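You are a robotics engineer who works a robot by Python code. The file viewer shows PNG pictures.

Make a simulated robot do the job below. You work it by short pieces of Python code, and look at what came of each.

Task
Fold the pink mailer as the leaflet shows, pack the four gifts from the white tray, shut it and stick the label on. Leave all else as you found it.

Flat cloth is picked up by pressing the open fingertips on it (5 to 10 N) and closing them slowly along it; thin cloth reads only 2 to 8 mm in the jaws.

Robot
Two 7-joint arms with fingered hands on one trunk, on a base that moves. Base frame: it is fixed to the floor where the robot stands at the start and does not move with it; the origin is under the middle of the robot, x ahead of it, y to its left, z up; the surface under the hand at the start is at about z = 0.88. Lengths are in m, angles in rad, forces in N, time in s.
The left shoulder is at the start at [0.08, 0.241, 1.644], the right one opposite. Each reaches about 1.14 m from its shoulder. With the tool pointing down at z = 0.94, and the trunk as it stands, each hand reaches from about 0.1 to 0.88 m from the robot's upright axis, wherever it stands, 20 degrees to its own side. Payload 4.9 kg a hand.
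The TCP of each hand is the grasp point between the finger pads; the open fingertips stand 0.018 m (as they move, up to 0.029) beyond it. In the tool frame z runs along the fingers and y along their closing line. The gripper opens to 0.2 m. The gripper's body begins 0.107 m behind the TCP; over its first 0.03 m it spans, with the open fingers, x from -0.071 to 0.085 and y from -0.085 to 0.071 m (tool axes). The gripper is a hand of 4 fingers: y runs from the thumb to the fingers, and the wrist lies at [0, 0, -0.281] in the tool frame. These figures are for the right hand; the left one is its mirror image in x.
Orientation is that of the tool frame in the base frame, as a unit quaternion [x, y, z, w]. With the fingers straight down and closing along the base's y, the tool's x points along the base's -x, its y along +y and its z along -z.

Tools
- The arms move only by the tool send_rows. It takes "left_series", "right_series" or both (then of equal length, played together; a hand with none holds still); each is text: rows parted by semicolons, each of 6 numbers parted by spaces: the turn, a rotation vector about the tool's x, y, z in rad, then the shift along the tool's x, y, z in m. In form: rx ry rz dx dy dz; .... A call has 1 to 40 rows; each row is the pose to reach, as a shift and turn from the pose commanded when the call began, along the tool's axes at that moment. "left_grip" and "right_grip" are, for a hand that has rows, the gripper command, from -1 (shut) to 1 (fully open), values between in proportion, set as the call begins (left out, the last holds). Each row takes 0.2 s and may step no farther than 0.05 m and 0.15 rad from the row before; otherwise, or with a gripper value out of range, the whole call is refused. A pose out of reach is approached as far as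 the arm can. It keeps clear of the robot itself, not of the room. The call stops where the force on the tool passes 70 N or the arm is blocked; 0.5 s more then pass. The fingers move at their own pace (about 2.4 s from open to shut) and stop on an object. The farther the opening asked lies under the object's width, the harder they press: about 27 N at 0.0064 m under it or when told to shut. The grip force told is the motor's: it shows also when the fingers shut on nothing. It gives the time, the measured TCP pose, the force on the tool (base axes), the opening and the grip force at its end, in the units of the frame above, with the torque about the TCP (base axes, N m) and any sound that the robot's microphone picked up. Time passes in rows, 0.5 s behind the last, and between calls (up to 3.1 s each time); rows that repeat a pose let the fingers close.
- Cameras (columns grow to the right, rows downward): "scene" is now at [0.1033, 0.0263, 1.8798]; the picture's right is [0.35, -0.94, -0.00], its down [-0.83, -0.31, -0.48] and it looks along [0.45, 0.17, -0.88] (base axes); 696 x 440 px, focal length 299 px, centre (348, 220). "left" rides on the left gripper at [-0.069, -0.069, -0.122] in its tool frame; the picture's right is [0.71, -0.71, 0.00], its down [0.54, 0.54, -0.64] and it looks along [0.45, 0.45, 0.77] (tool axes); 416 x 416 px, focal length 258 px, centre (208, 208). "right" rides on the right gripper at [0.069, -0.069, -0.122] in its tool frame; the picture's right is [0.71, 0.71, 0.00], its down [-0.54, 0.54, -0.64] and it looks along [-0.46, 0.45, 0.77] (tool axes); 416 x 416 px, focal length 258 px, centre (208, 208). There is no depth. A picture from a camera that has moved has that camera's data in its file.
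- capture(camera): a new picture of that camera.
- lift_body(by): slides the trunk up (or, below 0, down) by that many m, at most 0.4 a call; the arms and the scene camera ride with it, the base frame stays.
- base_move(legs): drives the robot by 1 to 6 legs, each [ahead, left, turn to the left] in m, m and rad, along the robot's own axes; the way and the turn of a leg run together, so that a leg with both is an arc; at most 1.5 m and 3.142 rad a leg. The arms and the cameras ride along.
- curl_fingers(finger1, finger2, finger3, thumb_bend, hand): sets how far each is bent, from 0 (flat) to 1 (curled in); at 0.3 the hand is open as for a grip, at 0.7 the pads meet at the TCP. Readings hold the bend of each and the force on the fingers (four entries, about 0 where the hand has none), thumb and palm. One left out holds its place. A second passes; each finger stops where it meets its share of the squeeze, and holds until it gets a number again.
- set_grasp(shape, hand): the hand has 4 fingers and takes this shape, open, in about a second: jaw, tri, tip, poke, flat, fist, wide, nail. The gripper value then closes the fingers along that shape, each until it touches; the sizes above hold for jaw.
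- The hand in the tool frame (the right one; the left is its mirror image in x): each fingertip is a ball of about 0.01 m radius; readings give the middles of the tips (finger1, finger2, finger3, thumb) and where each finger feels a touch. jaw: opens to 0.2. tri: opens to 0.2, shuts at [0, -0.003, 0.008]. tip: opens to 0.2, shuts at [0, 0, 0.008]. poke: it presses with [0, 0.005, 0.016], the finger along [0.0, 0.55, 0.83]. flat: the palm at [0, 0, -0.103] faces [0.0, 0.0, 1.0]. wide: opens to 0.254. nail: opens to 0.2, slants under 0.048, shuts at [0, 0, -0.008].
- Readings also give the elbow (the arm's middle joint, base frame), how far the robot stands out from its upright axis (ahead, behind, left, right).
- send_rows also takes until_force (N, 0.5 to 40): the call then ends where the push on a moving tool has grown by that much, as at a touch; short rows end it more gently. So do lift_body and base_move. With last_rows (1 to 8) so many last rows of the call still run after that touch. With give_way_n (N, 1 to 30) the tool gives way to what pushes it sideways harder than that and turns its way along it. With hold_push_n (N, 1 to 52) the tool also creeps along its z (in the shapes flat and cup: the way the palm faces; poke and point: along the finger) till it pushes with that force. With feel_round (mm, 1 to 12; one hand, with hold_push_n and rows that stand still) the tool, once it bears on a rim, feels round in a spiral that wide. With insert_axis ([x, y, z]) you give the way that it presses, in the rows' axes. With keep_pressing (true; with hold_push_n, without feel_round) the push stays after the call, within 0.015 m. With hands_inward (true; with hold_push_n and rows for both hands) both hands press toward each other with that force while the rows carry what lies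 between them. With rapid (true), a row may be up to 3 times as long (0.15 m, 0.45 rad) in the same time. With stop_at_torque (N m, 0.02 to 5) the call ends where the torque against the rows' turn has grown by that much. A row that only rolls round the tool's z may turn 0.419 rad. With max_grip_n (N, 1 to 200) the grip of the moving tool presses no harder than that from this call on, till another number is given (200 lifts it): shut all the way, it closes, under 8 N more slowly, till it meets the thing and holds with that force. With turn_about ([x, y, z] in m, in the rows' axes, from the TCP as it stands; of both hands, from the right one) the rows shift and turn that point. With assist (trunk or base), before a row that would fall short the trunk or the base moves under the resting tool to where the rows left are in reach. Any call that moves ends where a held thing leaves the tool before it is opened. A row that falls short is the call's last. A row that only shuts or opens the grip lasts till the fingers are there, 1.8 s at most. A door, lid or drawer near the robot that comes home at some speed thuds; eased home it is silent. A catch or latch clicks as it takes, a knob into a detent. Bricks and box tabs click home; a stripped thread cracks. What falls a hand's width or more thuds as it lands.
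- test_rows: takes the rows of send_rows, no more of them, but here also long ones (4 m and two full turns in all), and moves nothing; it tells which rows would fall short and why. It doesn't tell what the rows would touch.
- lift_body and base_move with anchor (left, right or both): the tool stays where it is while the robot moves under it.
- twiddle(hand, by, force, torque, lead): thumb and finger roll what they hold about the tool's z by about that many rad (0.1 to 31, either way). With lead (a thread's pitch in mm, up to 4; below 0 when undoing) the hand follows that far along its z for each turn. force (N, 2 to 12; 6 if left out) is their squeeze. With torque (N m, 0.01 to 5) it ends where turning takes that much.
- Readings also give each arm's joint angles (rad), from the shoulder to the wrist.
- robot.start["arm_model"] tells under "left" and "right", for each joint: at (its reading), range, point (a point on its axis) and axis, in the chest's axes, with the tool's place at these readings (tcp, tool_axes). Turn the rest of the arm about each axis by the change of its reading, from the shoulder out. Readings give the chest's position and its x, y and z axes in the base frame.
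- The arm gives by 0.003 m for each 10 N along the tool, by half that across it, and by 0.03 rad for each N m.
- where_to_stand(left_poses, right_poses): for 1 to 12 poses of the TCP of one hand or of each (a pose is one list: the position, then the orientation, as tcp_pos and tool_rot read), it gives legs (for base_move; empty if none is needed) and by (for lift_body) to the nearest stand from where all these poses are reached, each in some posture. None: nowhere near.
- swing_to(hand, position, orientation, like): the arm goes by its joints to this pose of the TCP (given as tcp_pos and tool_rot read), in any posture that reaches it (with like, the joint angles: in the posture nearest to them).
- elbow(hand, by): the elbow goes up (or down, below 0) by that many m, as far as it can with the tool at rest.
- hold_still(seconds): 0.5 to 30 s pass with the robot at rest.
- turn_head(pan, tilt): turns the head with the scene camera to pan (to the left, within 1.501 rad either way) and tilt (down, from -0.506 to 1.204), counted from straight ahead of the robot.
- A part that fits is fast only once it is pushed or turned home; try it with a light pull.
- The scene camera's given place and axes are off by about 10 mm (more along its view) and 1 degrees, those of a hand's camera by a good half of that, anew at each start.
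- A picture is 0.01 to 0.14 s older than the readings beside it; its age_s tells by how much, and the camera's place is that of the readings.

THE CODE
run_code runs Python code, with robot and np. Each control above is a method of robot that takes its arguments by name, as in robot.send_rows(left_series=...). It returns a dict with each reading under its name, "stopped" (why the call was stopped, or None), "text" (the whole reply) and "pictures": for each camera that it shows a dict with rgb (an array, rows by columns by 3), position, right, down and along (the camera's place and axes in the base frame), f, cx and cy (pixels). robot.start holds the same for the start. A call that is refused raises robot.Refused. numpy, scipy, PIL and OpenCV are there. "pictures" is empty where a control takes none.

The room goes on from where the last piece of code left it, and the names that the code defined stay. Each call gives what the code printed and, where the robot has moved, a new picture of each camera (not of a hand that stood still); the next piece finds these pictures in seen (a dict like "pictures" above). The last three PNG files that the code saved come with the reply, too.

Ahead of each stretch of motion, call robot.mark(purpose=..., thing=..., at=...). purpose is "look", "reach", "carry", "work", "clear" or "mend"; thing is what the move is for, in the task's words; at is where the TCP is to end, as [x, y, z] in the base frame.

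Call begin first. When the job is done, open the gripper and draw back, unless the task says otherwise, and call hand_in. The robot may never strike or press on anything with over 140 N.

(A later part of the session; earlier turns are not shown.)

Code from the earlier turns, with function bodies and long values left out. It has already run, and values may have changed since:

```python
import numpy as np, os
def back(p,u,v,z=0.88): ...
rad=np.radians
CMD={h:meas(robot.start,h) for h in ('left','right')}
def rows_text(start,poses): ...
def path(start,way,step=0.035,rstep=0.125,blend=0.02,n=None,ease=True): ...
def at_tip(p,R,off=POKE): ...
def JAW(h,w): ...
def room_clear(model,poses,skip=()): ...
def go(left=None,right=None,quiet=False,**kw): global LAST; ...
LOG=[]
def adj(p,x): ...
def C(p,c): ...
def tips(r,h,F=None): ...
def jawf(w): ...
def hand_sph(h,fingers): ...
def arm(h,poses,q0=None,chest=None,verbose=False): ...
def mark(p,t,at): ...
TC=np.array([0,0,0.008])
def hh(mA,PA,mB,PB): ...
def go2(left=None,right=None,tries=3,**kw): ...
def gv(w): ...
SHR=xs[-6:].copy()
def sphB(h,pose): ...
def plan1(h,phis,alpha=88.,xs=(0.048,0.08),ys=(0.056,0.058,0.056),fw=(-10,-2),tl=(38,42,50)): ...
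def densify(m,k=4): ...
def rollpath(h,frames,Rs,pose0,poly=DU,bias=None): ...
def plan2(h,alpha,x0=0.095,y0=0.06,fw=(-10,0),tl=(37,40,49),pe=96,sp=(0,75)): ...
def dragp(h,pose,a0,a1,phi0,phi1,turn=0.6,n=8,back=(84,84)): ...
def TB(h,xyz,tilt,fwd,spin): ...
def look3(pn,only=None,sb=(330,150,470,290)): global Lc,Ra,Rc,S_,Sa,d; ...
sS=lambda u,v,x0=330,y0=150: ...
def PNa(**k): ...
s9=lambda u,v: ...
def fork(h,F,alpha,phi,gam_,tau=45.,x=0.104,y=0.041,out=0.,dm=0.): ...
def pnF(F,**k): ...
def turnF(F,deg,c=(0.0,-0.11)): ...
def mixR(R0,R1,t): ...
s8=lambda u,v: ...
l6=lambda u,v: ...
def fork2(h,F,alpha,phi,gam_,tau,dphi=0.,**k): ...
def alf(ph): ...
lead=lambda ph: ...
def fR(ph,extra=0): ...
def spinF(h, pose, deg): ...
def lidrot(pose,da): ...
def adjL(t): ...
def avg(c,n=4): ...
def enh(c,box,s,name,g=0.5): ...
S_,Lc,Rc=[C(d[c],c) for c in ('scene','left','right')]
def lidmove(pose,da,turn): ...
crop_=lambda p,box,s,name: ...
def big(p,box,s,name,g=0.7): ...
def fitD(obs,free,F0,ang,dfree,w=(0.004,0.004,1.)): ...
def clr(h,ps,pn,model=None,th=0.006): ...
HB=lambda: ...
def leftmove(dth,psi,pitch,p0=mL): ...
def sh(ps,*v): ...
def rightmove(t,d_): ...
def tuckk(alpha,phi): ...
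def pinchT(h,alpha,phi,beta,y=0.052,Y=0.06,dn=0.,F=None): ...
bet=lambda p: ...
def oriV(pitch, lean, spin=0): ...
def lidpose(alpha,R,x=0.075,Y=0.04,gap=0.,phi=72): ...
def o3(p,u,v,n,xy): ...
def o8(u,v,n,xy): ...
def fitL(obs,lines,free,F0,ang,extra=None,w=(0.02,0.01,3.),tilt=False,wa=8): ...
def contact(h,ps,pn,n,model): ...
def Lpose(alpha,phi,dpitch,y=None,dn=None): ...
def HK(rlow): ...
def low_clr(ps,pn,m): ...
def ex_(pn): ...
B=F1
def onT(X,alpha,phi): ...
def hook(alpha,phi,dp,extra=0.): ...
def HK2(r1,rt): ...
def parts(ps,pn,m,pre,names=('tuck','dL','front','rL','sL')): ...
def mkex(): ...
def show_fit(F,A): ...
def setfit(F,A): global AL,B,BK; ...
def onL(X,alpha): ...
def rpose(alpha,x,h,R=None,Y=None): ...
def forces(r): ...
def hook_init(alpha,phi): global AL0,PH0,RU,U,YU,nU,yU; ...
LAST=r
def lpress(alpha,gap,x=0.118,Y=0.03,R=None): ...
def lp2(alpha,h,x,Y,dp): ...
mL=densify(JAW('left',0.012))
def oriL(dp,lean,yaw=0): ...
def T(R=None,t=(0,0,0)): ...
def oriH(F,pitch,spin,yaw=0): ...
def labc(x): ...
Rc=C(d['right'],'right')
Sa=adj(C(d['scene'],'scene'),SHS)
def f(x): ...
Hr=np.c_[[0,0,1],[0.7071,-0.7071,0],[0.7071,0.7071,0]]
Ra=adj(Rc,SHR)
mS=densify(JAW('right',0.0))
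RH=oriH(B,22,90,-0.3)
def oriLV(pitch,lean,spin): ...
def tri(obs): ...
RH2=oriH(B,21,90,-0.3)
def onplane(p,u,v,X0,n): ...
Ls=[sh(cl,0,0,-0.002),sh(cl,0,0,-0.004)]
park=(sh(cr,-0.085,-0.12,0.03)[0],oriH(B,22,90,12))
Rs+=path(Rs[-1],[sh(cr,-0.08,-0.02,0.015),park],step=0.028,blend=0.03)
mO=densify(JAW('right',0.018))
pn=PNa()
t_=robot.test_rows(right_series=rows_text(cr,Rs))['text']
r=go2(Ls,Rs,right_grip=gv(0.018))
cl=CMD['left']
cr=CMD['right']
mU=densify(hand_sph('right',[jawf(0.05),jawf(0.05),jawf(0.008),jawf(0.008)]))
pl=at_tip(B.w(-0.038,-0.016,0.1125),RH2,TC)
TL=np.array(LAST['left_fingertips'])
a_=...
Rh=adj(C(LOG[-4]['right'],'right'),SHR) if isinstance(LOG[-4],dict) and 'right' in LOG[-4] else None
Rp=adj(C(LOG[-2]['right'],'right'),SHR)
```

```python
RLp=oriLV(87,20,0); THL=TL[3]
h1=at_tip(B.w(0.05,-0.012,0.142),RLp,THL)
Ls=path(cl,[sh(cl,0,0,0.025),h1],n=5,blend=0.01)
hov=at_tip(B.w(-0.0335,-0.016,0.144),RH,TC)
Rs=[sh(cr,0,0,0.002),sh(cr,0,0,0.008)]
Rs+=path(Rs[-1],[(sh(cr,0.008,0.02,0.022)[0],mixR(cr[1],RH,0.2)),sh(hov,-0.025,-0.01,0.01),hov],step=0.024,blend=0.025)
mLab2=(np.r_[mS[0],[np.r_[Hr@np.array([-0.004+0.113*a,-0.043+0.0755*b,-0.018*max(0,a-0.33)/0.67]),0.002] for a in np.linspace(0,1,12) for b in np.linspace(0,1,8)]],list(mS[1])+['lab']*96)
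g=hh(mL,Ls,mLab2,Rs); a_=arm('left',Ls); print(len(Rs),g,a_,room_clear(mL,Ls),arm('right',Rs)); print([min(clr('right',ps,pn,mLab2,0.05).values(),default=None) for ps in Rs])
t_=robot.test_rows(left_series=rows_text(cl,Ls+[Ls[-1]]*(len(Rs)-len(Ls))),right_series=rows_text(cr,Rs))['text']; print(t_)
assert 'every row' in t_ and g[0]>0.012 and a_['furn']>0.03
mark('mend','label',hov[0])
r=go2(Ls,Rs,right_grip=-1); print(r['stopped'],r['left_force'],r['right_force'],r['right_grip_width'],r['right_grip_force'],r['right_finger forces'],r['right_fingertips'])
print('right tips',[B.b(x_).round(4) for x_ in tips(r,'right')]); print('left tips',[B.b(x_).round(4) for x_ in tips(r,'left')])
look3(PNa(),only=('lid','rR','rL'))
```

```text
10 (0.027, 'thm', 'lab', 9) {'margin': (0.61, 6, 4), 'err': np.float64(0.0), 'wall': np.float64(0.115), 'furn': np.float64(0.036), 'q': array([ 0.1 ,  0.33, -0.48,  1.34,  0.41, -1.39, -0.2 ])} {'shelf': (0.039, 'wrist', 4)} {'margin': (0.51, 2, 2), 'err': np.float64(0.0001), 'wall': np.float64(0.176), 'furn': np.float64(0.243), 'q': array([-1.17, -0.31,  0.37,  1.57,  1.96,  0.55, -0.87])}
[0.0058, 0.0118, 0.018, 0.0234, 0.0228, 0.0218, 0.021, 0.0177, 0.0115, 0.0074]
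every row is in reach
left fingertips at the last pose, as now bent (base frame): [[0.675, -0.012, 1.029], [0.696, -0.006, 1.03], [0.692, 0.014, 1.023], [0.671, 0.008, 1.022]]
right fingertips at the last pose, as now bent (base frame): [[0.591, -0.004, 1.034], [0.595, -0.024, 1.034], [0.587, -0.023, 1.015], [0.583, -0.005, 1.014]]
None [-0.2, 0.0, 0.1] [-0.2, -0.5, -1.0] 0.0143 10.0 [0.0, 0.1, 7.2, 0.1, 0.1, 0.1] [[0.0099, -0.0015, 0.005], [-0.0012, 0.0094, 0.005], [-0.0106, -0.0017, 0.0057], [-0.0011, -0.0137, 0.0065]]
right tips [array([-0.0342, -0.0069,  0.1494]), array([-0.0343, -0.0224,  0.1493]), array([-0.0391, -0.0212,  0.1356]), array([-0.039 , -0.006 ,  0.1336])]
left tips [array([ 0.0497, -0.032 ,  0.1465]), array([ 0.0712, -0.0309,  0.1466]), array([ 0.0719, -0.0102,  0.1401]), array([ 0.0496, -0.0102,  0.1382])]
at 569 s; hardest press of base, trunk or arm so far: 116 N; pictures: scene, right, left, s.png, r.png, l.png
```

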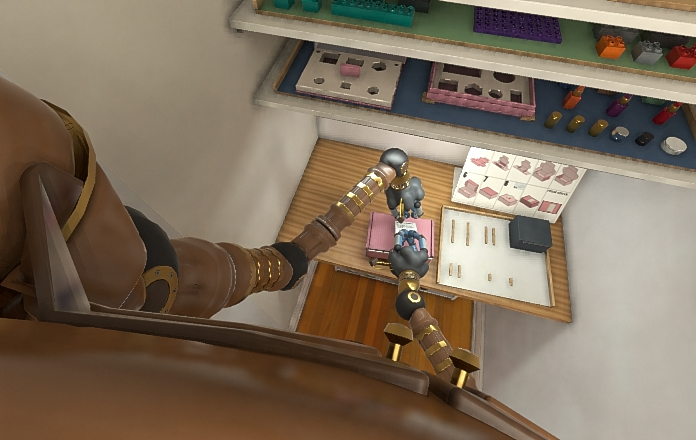

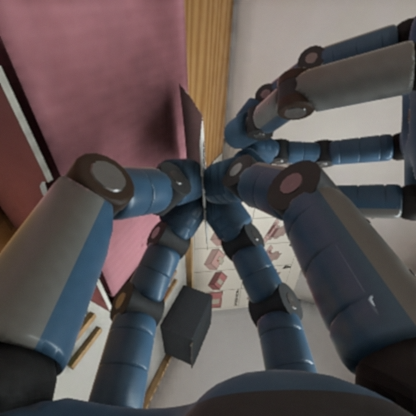

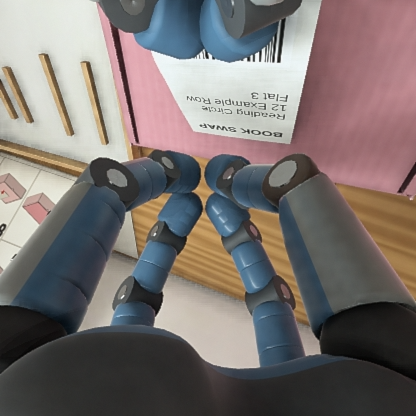

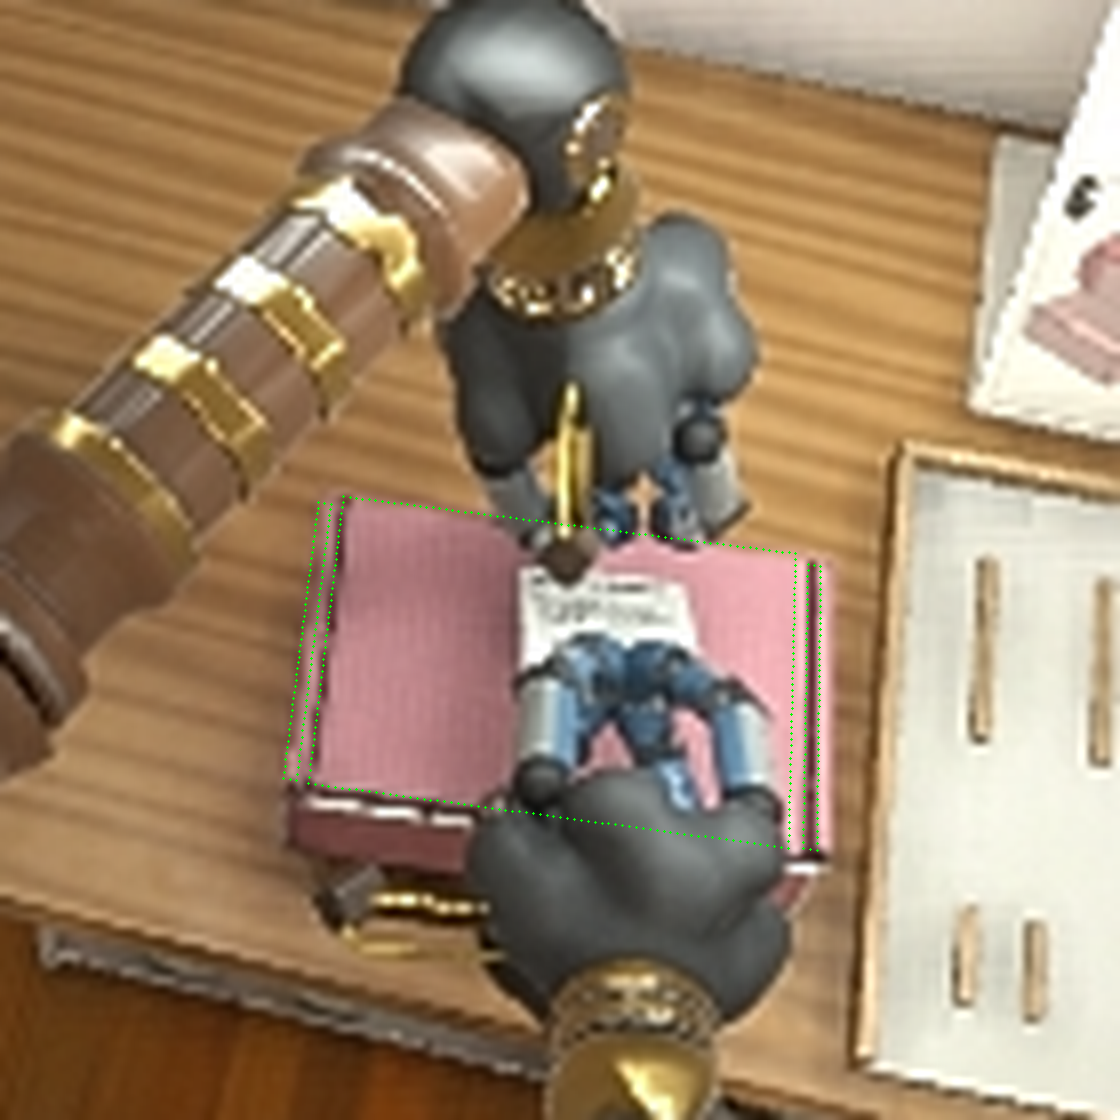

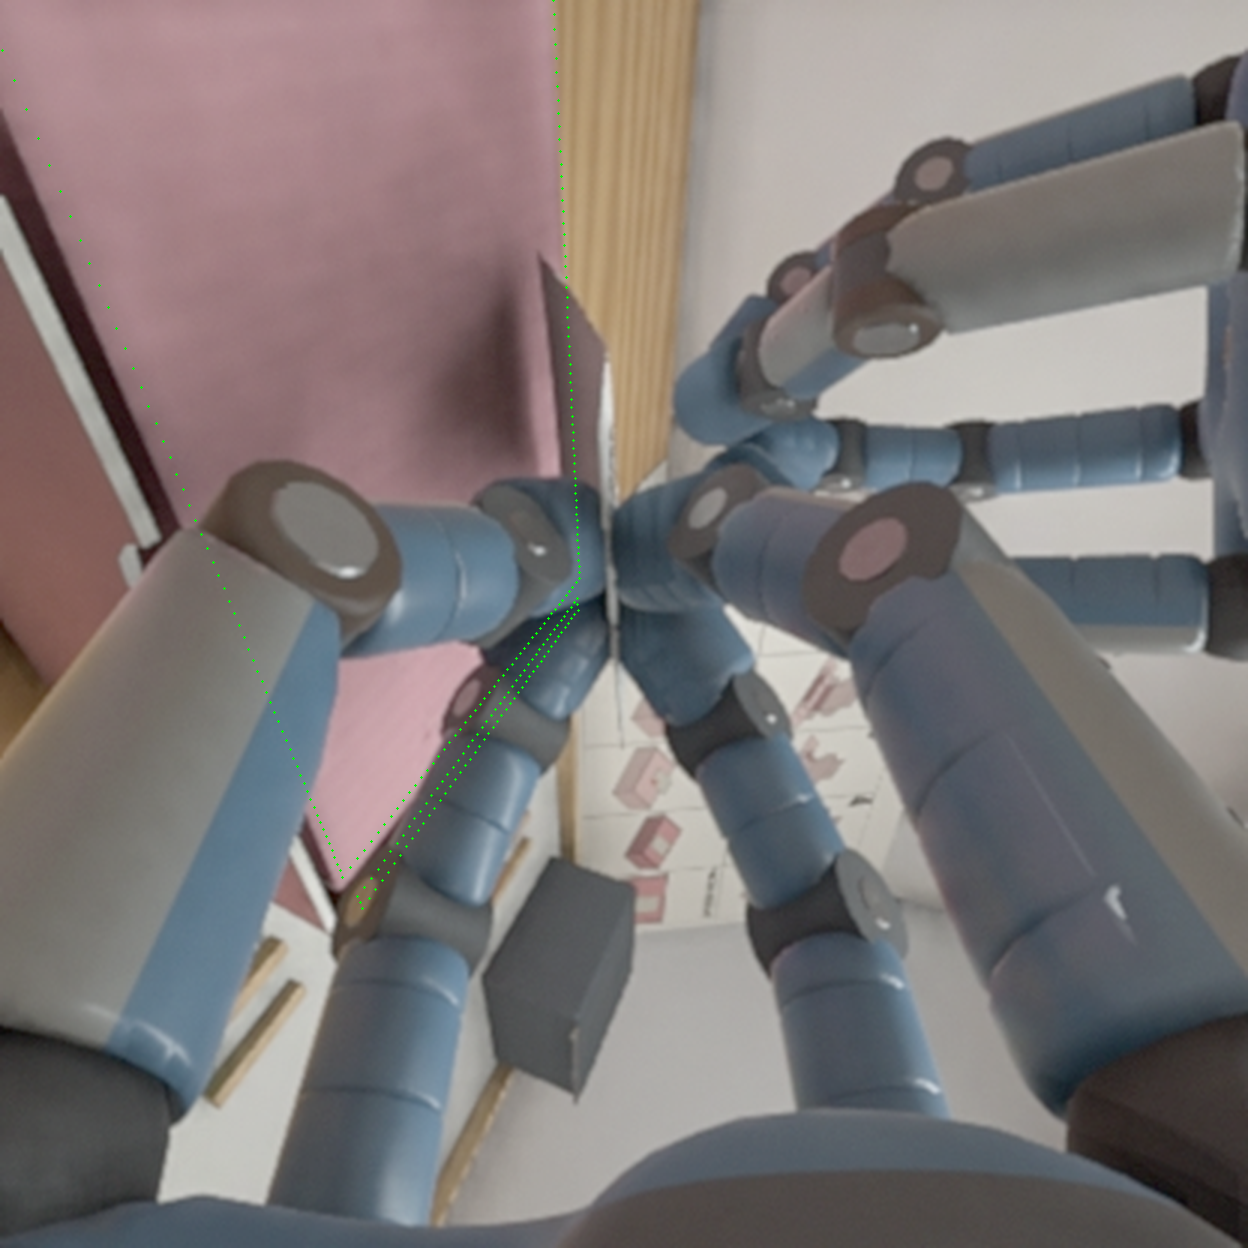

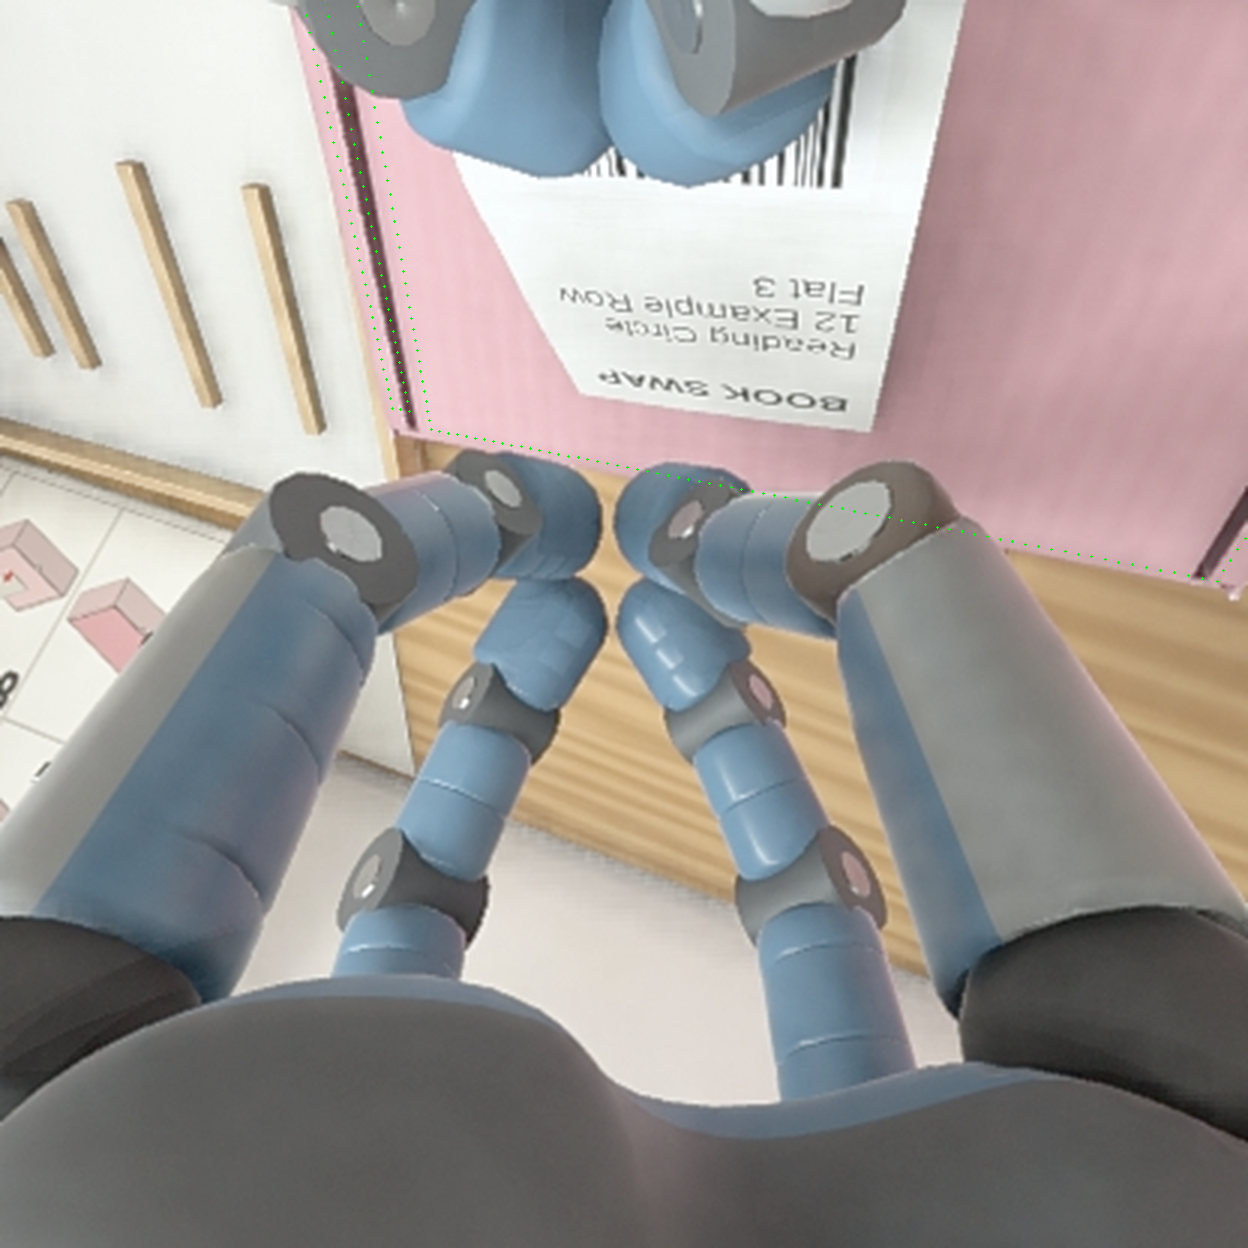

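```python
FLp=tri([(Lc,872/3,430/3,1),(Ra,540/3,253/3,1)]); print('FL',FLp)
for z in (0.084,0.087,0.09):
    a=B.b(back(Lc,872/3,430/3,B.c[2]+z)); b=B.b(back(Lc,580/3,393/3,B.c[2]+z)); print(z,a.round(4),b.round(4),np.linalg.norm(a-b).round(4),'yaw',np.degrees(np.arctan2(b[0]-a[0],a[1]-b[1])).round(1))
a=B.b(back(Lc,1192/3,575/3,B.c[2]+0.081)); b=B.b(back(Lc,417/3,430/3,B.c[2]+0.081)); print('lid BL,BR',a.round(4),b.round(4),np.degrees(np.arctan2(b[0]-a[0],a[1]-b[1])).round(1))
# left edge: kink between near and middle segment, seen by both cameras
print('S FR',B.b(back(Sa,*s8(684,585),B.c[2]+0.087)).round(4),'S FL',B.b(back(Sa,*s8(520,568),B.c[2]+0.087)).round(4))
X0=B.w(-0.0365,0,0.142); nl=np.cross(B.R@np.array([np.cos(rad(24)),0,-np.sin(rad(24))]),B.R[:,1])
for u,v in ((965,2),(925,188),(452,152)): print((u,v),onplane(Lc,u/3,v/3,X0,nl))
for u,v in ((848,187),(585,175)): print('barcode end',(u,v),onplane(Lc,u/3,v/3,X0,nl))
print('roll of pinch', np.degrees(np.arctan2((0.1494+0.1336-0.1493-0.1356)/2,0.0153)).round(1))
big(Rc,(170,75,240,260),6,'t.png',0.8)
```

```text
FL (array([0.0519, 0.0219, 0.0843]), [array([1. , 0.7]), array([-0.3,  1.1])])
0.084 [0.0516 0.0211 0.084 ] [ 0.0549 -0.055   0.084 ] 0.0761 yaw 2.5
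0.087 [0.0501 0.0211 0.087 ] [ 0.0533 -0.0537  0.087 ] 0.0749 yaw 2.5
0.09 [0.0485 0.0211 0.09  ] [ 0.0517 -0.0524  0.09  ] 0.0736 yaw 2.5
lid BL,BR [0.0766 0.1013 0.081 ] [ 0.0781 -0.1116  0.081 ] 0.4
S FR [ 0.0493 -0.0544  0.087 ] S FL [0.0472 0.0219 0.087 ]
(965, 2) [-0.0326  0.0202  0.1403]
(925, 188) [-0.011   0.0206  0.1306]
(452, 152) [-0.01   -0.057   0.1302]
barcode end (848, 187) [-0.0101  0.0097  0.1303]
barcode end (585, 175) [-0.0082 -0.033   0.1294]
roll of pinch -3.6
at 569 s; hardest press of base, trunk or arm so far: 116 N; pictures: t.png
```

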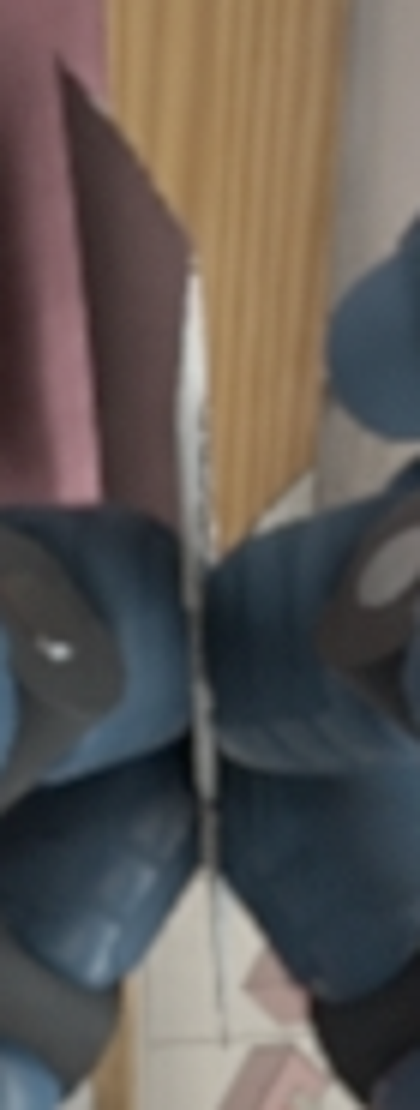

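```python
cr=CMD['right']; cl=CMD['left']
RH3=oriH(B,21,90,-0.8)
Rs=[at_tip(B.w(x_,y_,z_),mixR(cr[1],RH3,t_),TC) for x_,y_,z_,t_ in ((-0.031,-0.018,0.1455,0.3),(-0.0275,-0.0205,0.145,0.6),(-0.0272,-0.0205,0.140,0.8),(-0.0298,-0.0205,0.132,1),(-0.033,-0.0205,0.123,1),(-0.0355,-0.0205,0.1145,1))]
Ls=[at_tip(B.w(x_,y_,z_),RLp,THL) for x_,y_,z_ in ((0.05,-0.012,0.142),(0.05,-0.014,0.141),(0.049,-0.016,0.137),(0.047,-0.019,0.129),(0.045,-0.021,0.119),(0.044,-0.021,0.108),(0.043,-0.021,0.099),(0.043,-0.021,0.093),(0.043,-0.021,0.089),(0.043,-0.021,0.086))]
Ls+=[Ls[-1]]*2
g=hh(mL,Ls,mS,Rs); print(g,hh(mL,[Ls[-1]],mU,[Rs[-1]])); assert g[0]>0.01
mark('mend','label',Ls[-1][0])
r=go2(Ls,Rs); print(r['stopped'],r['left_force'],r['left_finger forces'],r['right_force'],r['right_grip_width'],[l for l in r['text'].split('\n') if 'heard' in l])
print('right tips',[B.b(x_).round(4) for x_ in tips(r,'right')],r['right_bend']); print('left tips',[B.b(x_).round(4) for x_ in tips(r,'left')])
look3(PNa(),only=('lid','rR','rL'))
```

```text
(0.026, 'cam', 'f1p', 9) (0.009, 'cam', 'f1p', 0)
None [-0.4, 0.6, 11.2] [0.1, 0.0, 4.5, 0.1, 7.8, 0.0] [1.1, 1.1, -1.3] 0.0144 []
right tips [array([-0.0358, -0.012 ,  0.1204]), array([-0.036 , -0.0276,  0.1203]), array([-0.041 , -0.0266,  0.1059]), array([-0.0402, -0.0111,  0.1045])] [0.71, 0.71, 0.71, 0.67]
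left tips [array([ 0.0438, -0.0401,  0.0968]), array([ 0.0654, -0.039 ,  0.097 ]), array([ 0.0642, -0.0199,  0.0909]), array([ 0.046 , -0.0208,  0.0911])]
at 572 s; hardest press of base, trunk or arm so far: 116 N; pictures: scene, right, left, s.png, r.png, l.png
```

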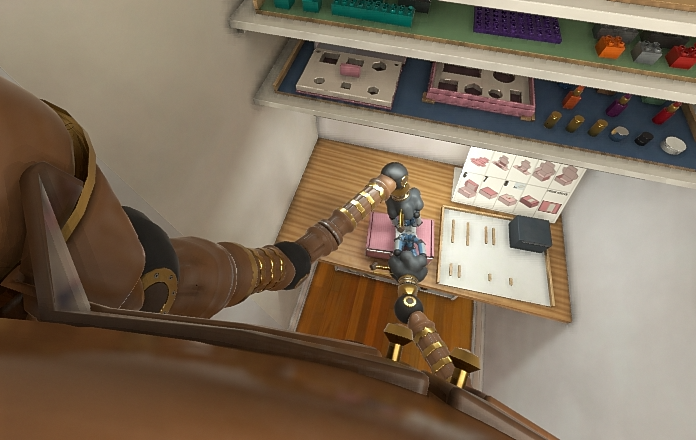

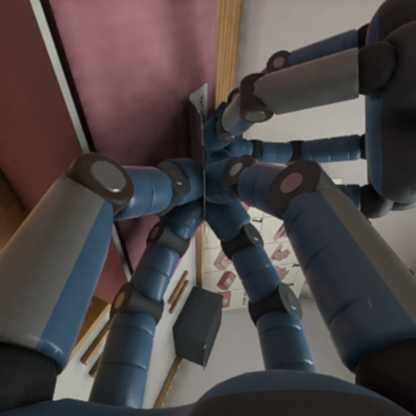

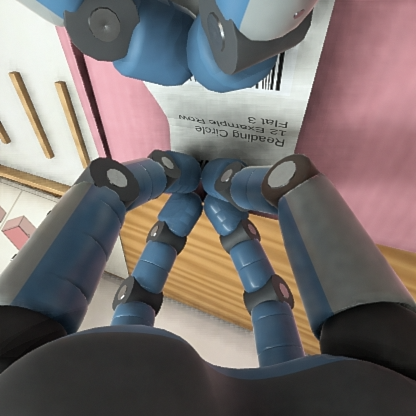

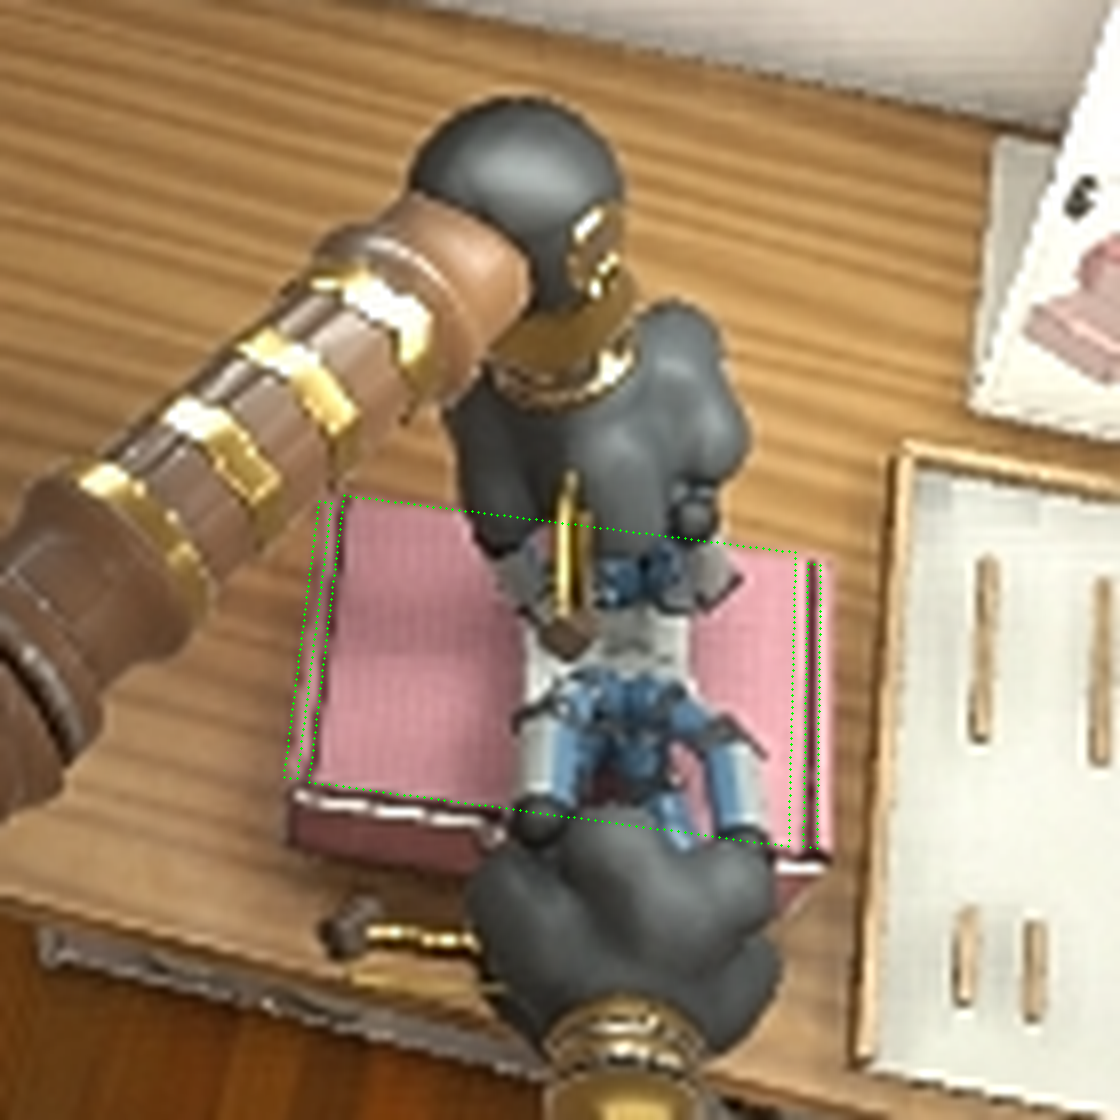

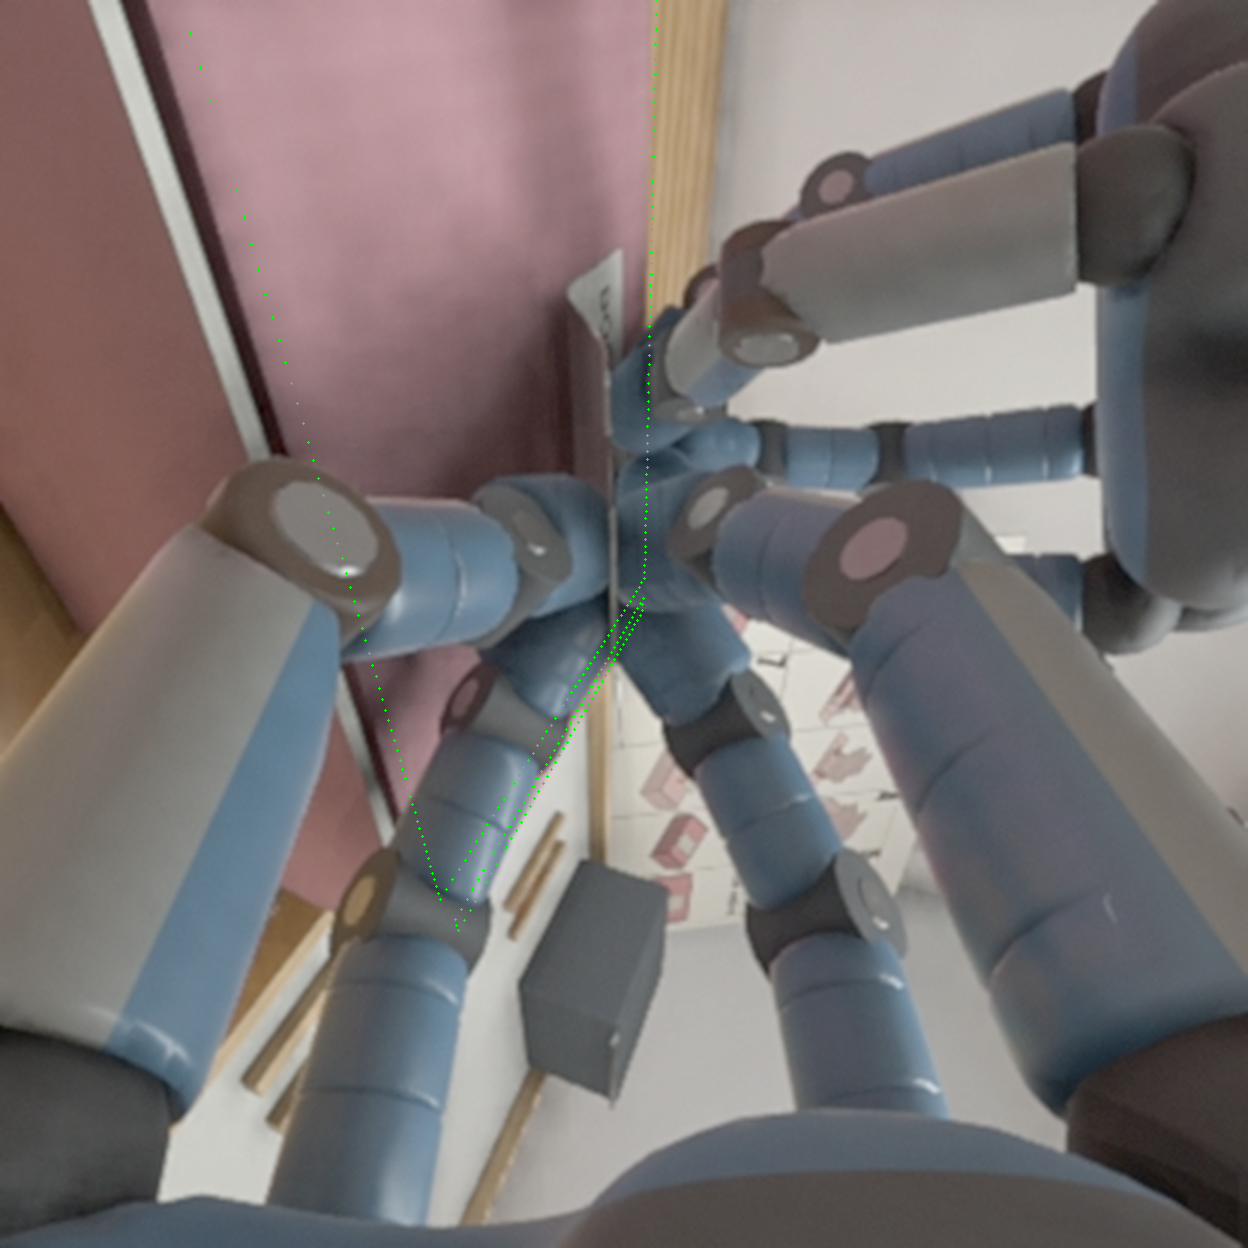

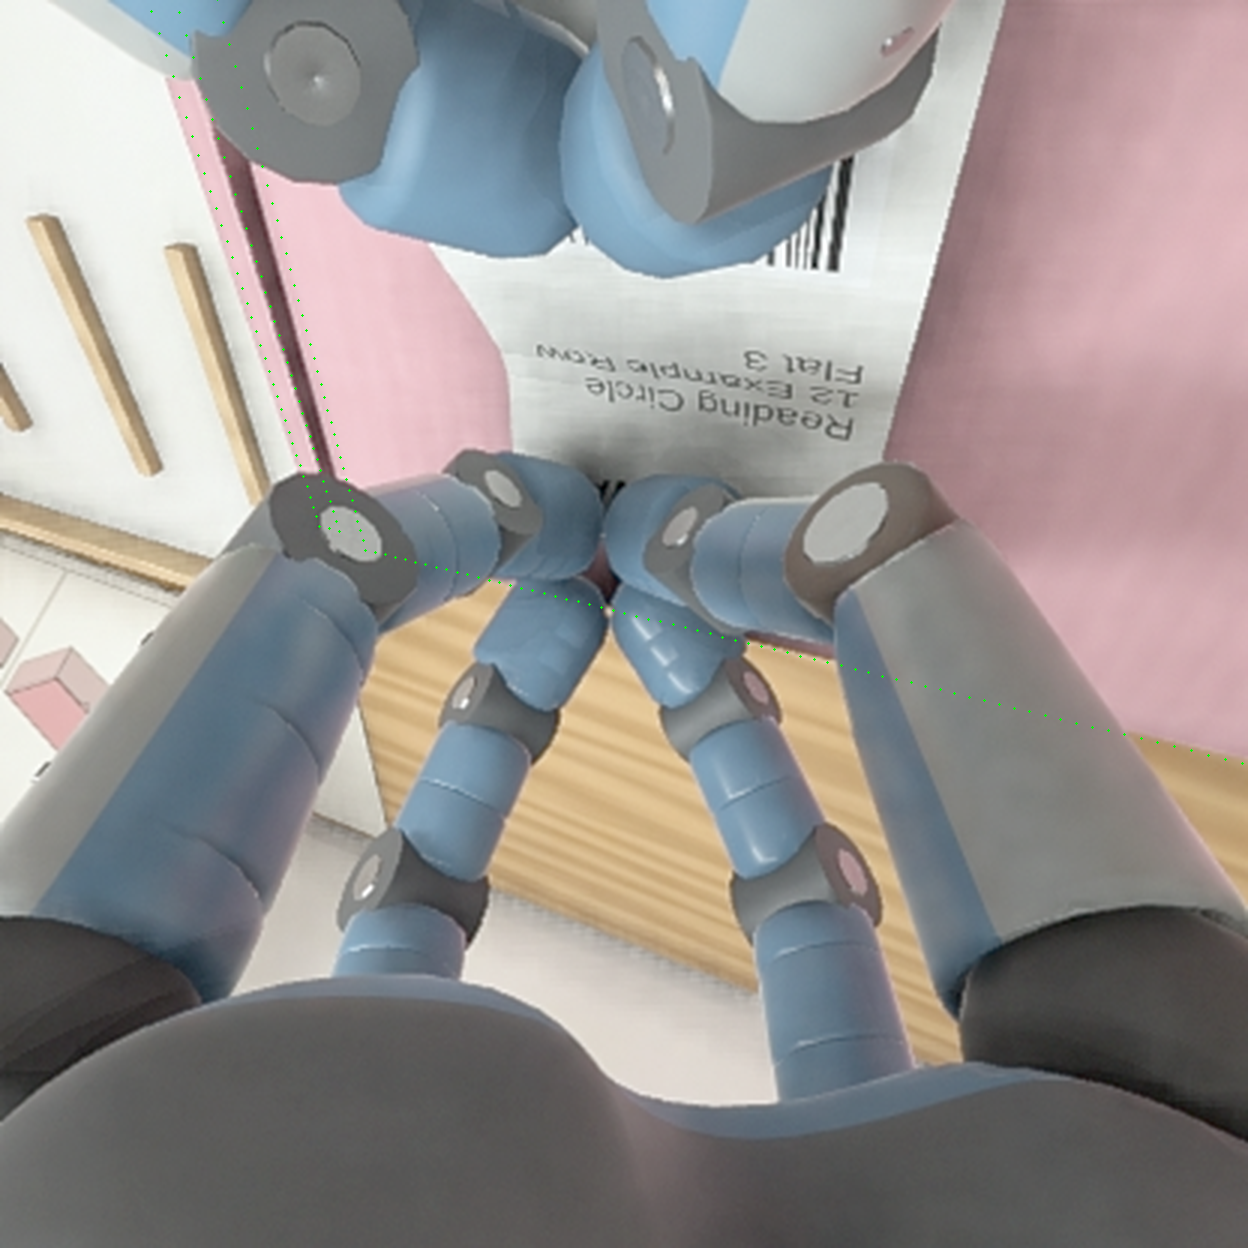

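```python
print('R cam FL',B.b(back(Ra,620/3,249/3,B.c[2]+0.081)).round(4),'kink',B.b(back(Ra,567/3,291/3,B.c[2]+0.081)).round(4))
print('L cam left edge',B.b(back(Lc,885/3,460/3,B.c[2]+0.081)).round(4),'right edge',B.b(back(Lc,512/3,450/3,B.c[2]+0.081)).round(4),'lid right',B.b(back(Lc,333/3,472/3,B.c[2]+0.081)).round(4))
mark('clear','label',CMD['right'][0])
r=robot.curl_fingers(finger1=0.615,finger2=0.615,finger3=0.685,thumb_bend=0.675,hand='right'); LAST=r
print(r['stopped'],r['left_force'],r['right_force'],r['right_grip_width'],r['right_grip_force'],r['right_finger forces'],r['right_bend'],r['right_fingertips'],r.get('right_touch'))
print('right tips',[B.b(x_).round(4) for x_ in tips(r,'right')])
look3(PNa(),only=('lid','rR','rL'))
```

```text
R cam FL [0.0483 0.0205 0.081 ] kink [0.0146 0.0196 0.081 ]
L cam left edge [0.0243 0.0162 0.081 ] right edge [ 0.0372 -0.059   0.081 ] lid right [ 0.0533 -0.1093  0.081 ]
None [0.4, -0.8, 14.6] [-0.2, -1.3, -0.2] 0.0161 0.2 [0.0, 0.0, 1.0, 0.1, 0.3, 0.0] [0.65, 0.65, 0.68, 0.67] [[0.024, 0.0002, 0.007], [-0.0002, 0.0251, 0.0061], [-0.0165, -0.0003, 0.0065], [0.0, -0.0184, 0.0092]] [None, None, [-0.0091, 0.0026, 0.0043], [0.0058, -0.0135, 0.0077]]
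right tips [array([-0.0315, -0.0039,  0.1301]), array([-0.0325, -0.0386,  0.131 ]), array([-0.0425, -0.0322,  0.1032]), array([-0.0401, -0.0077,  0.1011])]
at 573 s; hardest press of base, trunk or arm so far: 116 N; pictures: scene, s.png, r.png, l.png
```

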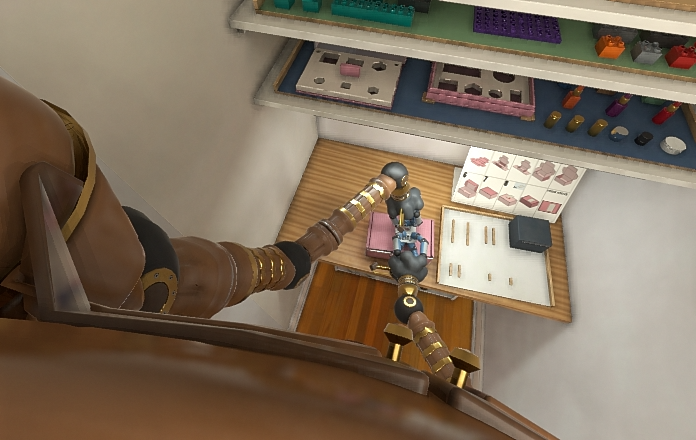

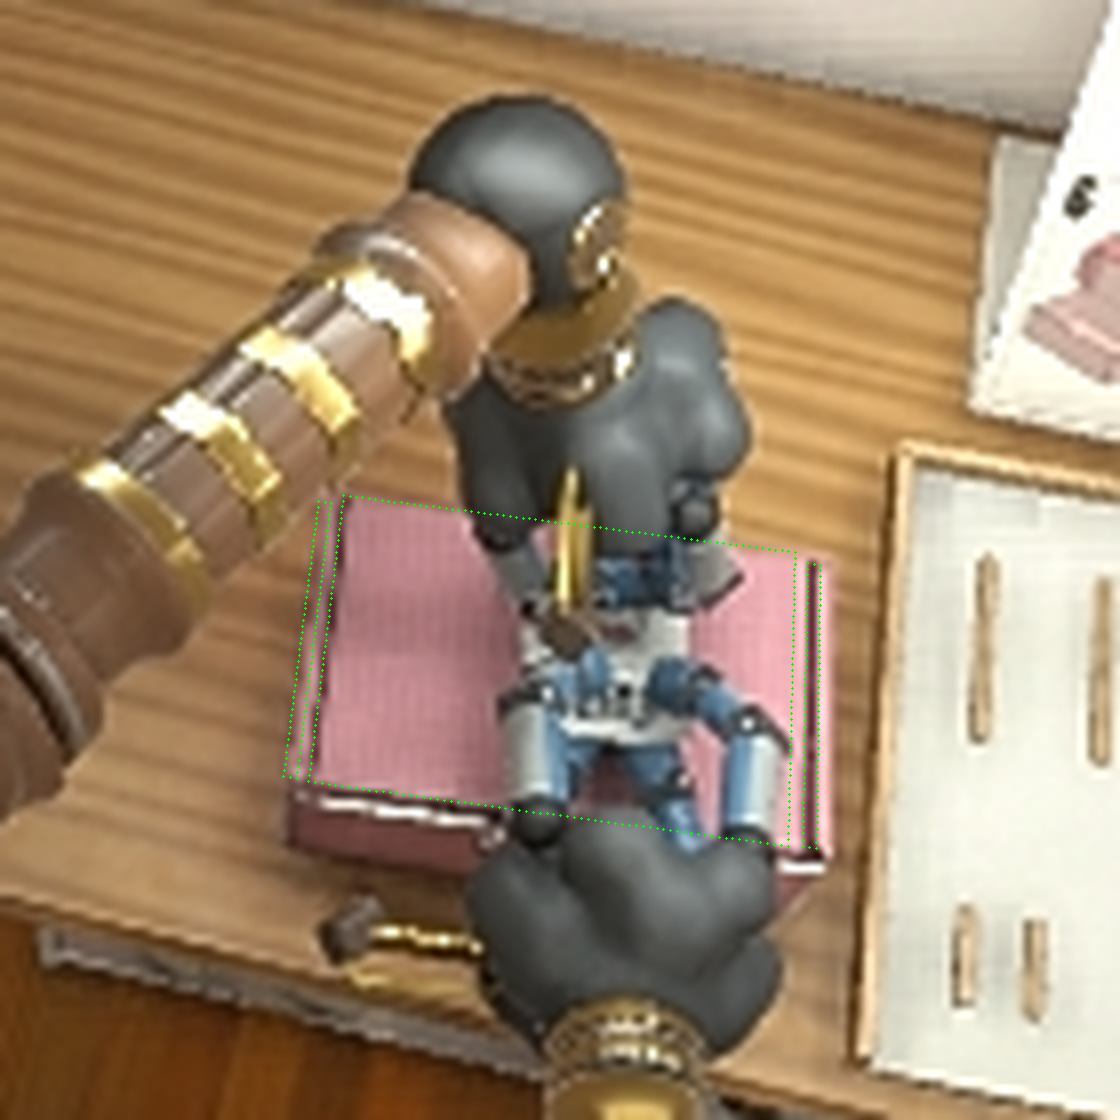

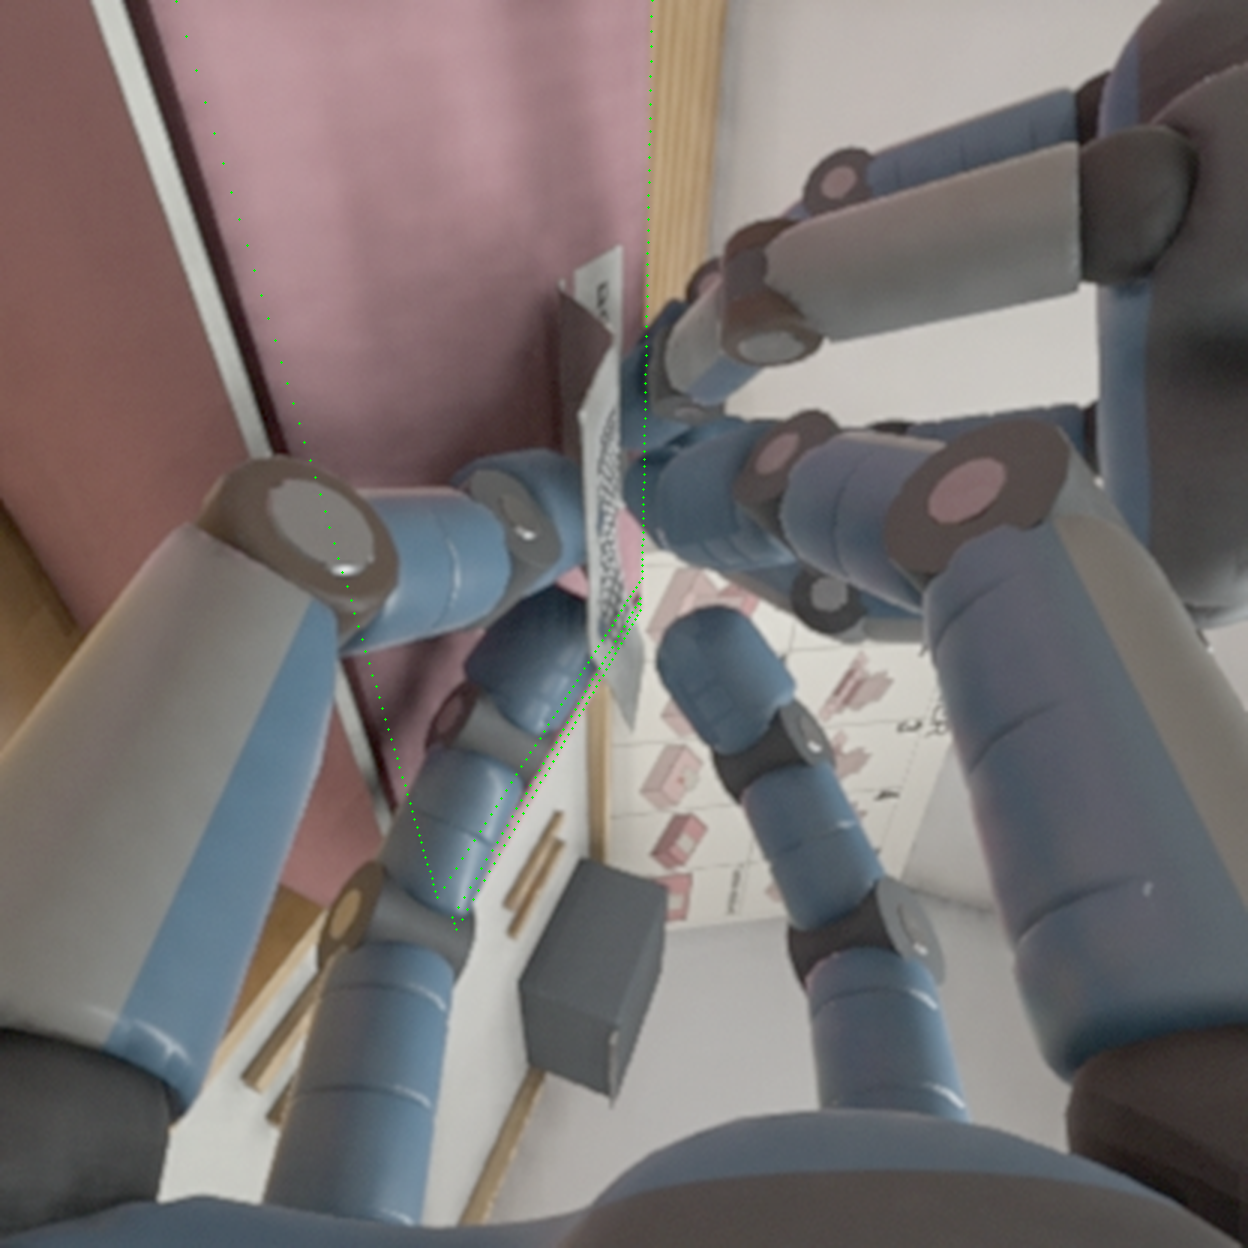

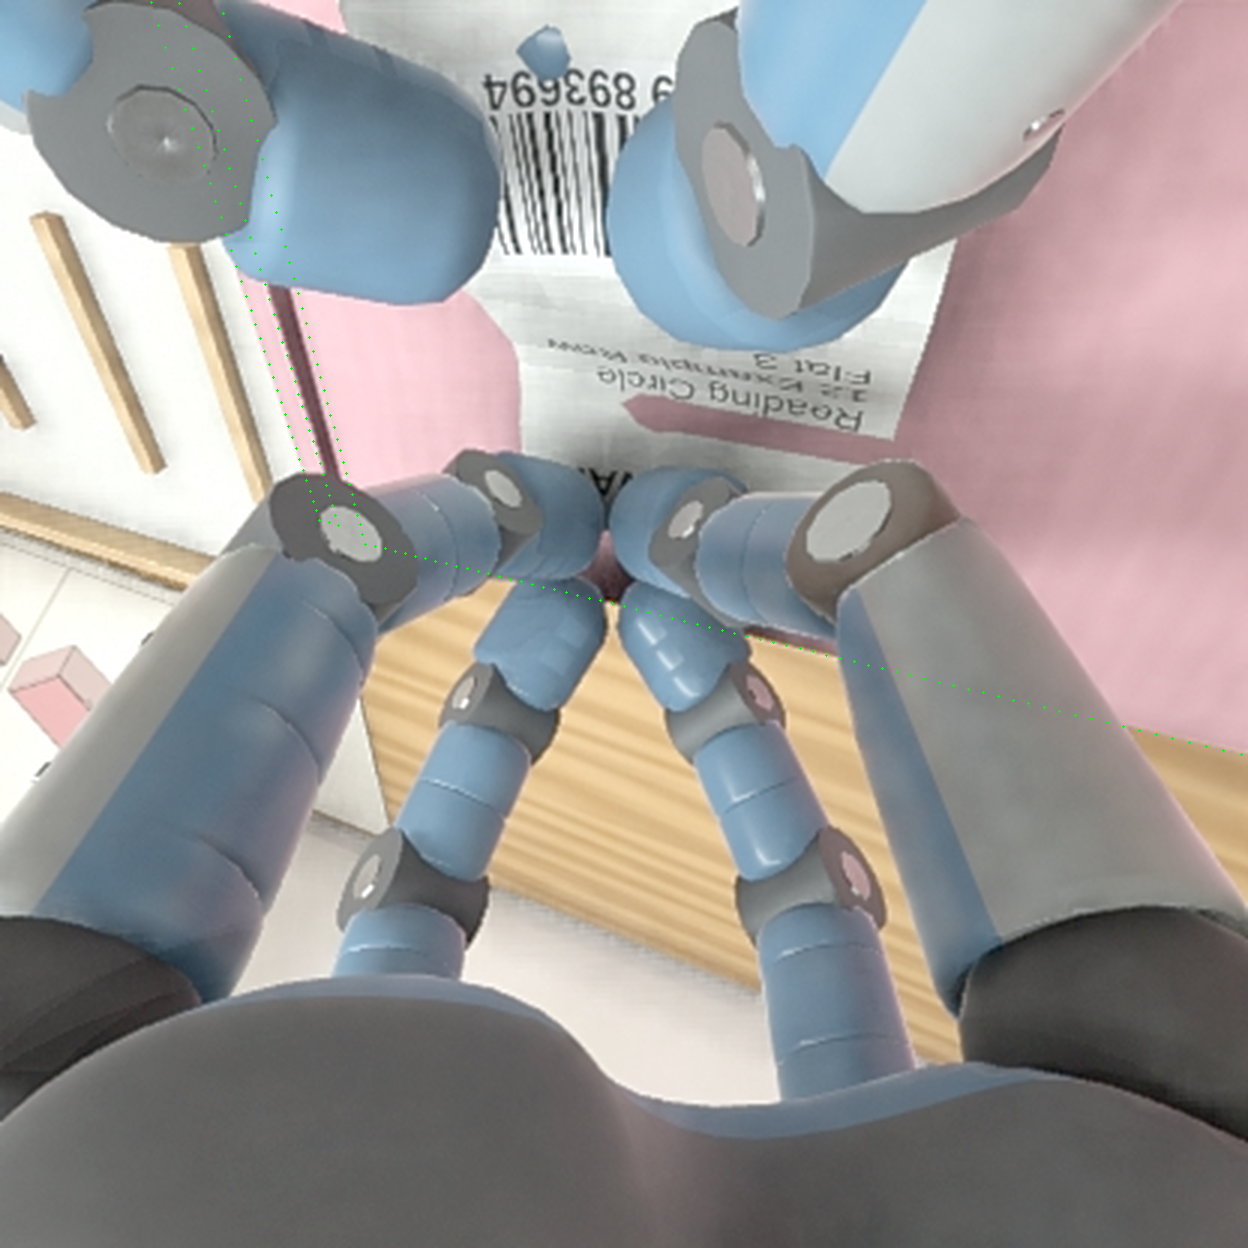

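```python
cr=CMD['right']
Rs=[sh(cr,-0.003*k,0,0) for k in range(1,9)]
mark('clear','label',Rs[-1][0])
r=go(None,Rs,quiet=True,until_force=4); print(r['stopped'],r['left_force'],r['right_force'],r['right_grip_width'],r['right_grip_force'],r['right_finger forces'],r['right_bend'],r['right_fingertips'],r.get('right_touch'),[l for l in r['text'].split('\n') if 'heard' in l])
print('right tips',[B.b(x_).round(4) for x_ in tips(r,'right')])
look3(PNa(),only=('lid','rR','rL'))
```

```text
stopped in row 2 (right hand): the held thing left the tool; the commanded pose is now the measured one [0.8, -1.8, 7.1] [0.0, 0.0, 0.9] 0.0217 0.4 [0.0, 0.1, 0.8, 0.0, 0.0, 0.0] [0.61, 0.61, 0.69, 0.67] [[0.0323, 0.0002, 0.0088], [0.0002, 0.0318, 0.0078], [-0.0147, -0.0063, 0.0045], [0.0012, -0.0165, 0.0083]] [None, None, [-0.0247, 0.0029, -0.0006], None] []
right tips [array([-0.0273,  0.0013,  0.1348]), array([-0.0288, -0.0437,  0.135 ]), array([-0.045 , -0.0272,  0.101 ]), array([-0.0398, -0.0088,  0.1034])]
at 574 s; hardest press of base, trunk or arm so far: 116 N; pictures: scene, right, left, s.png, r.png, l.png
```

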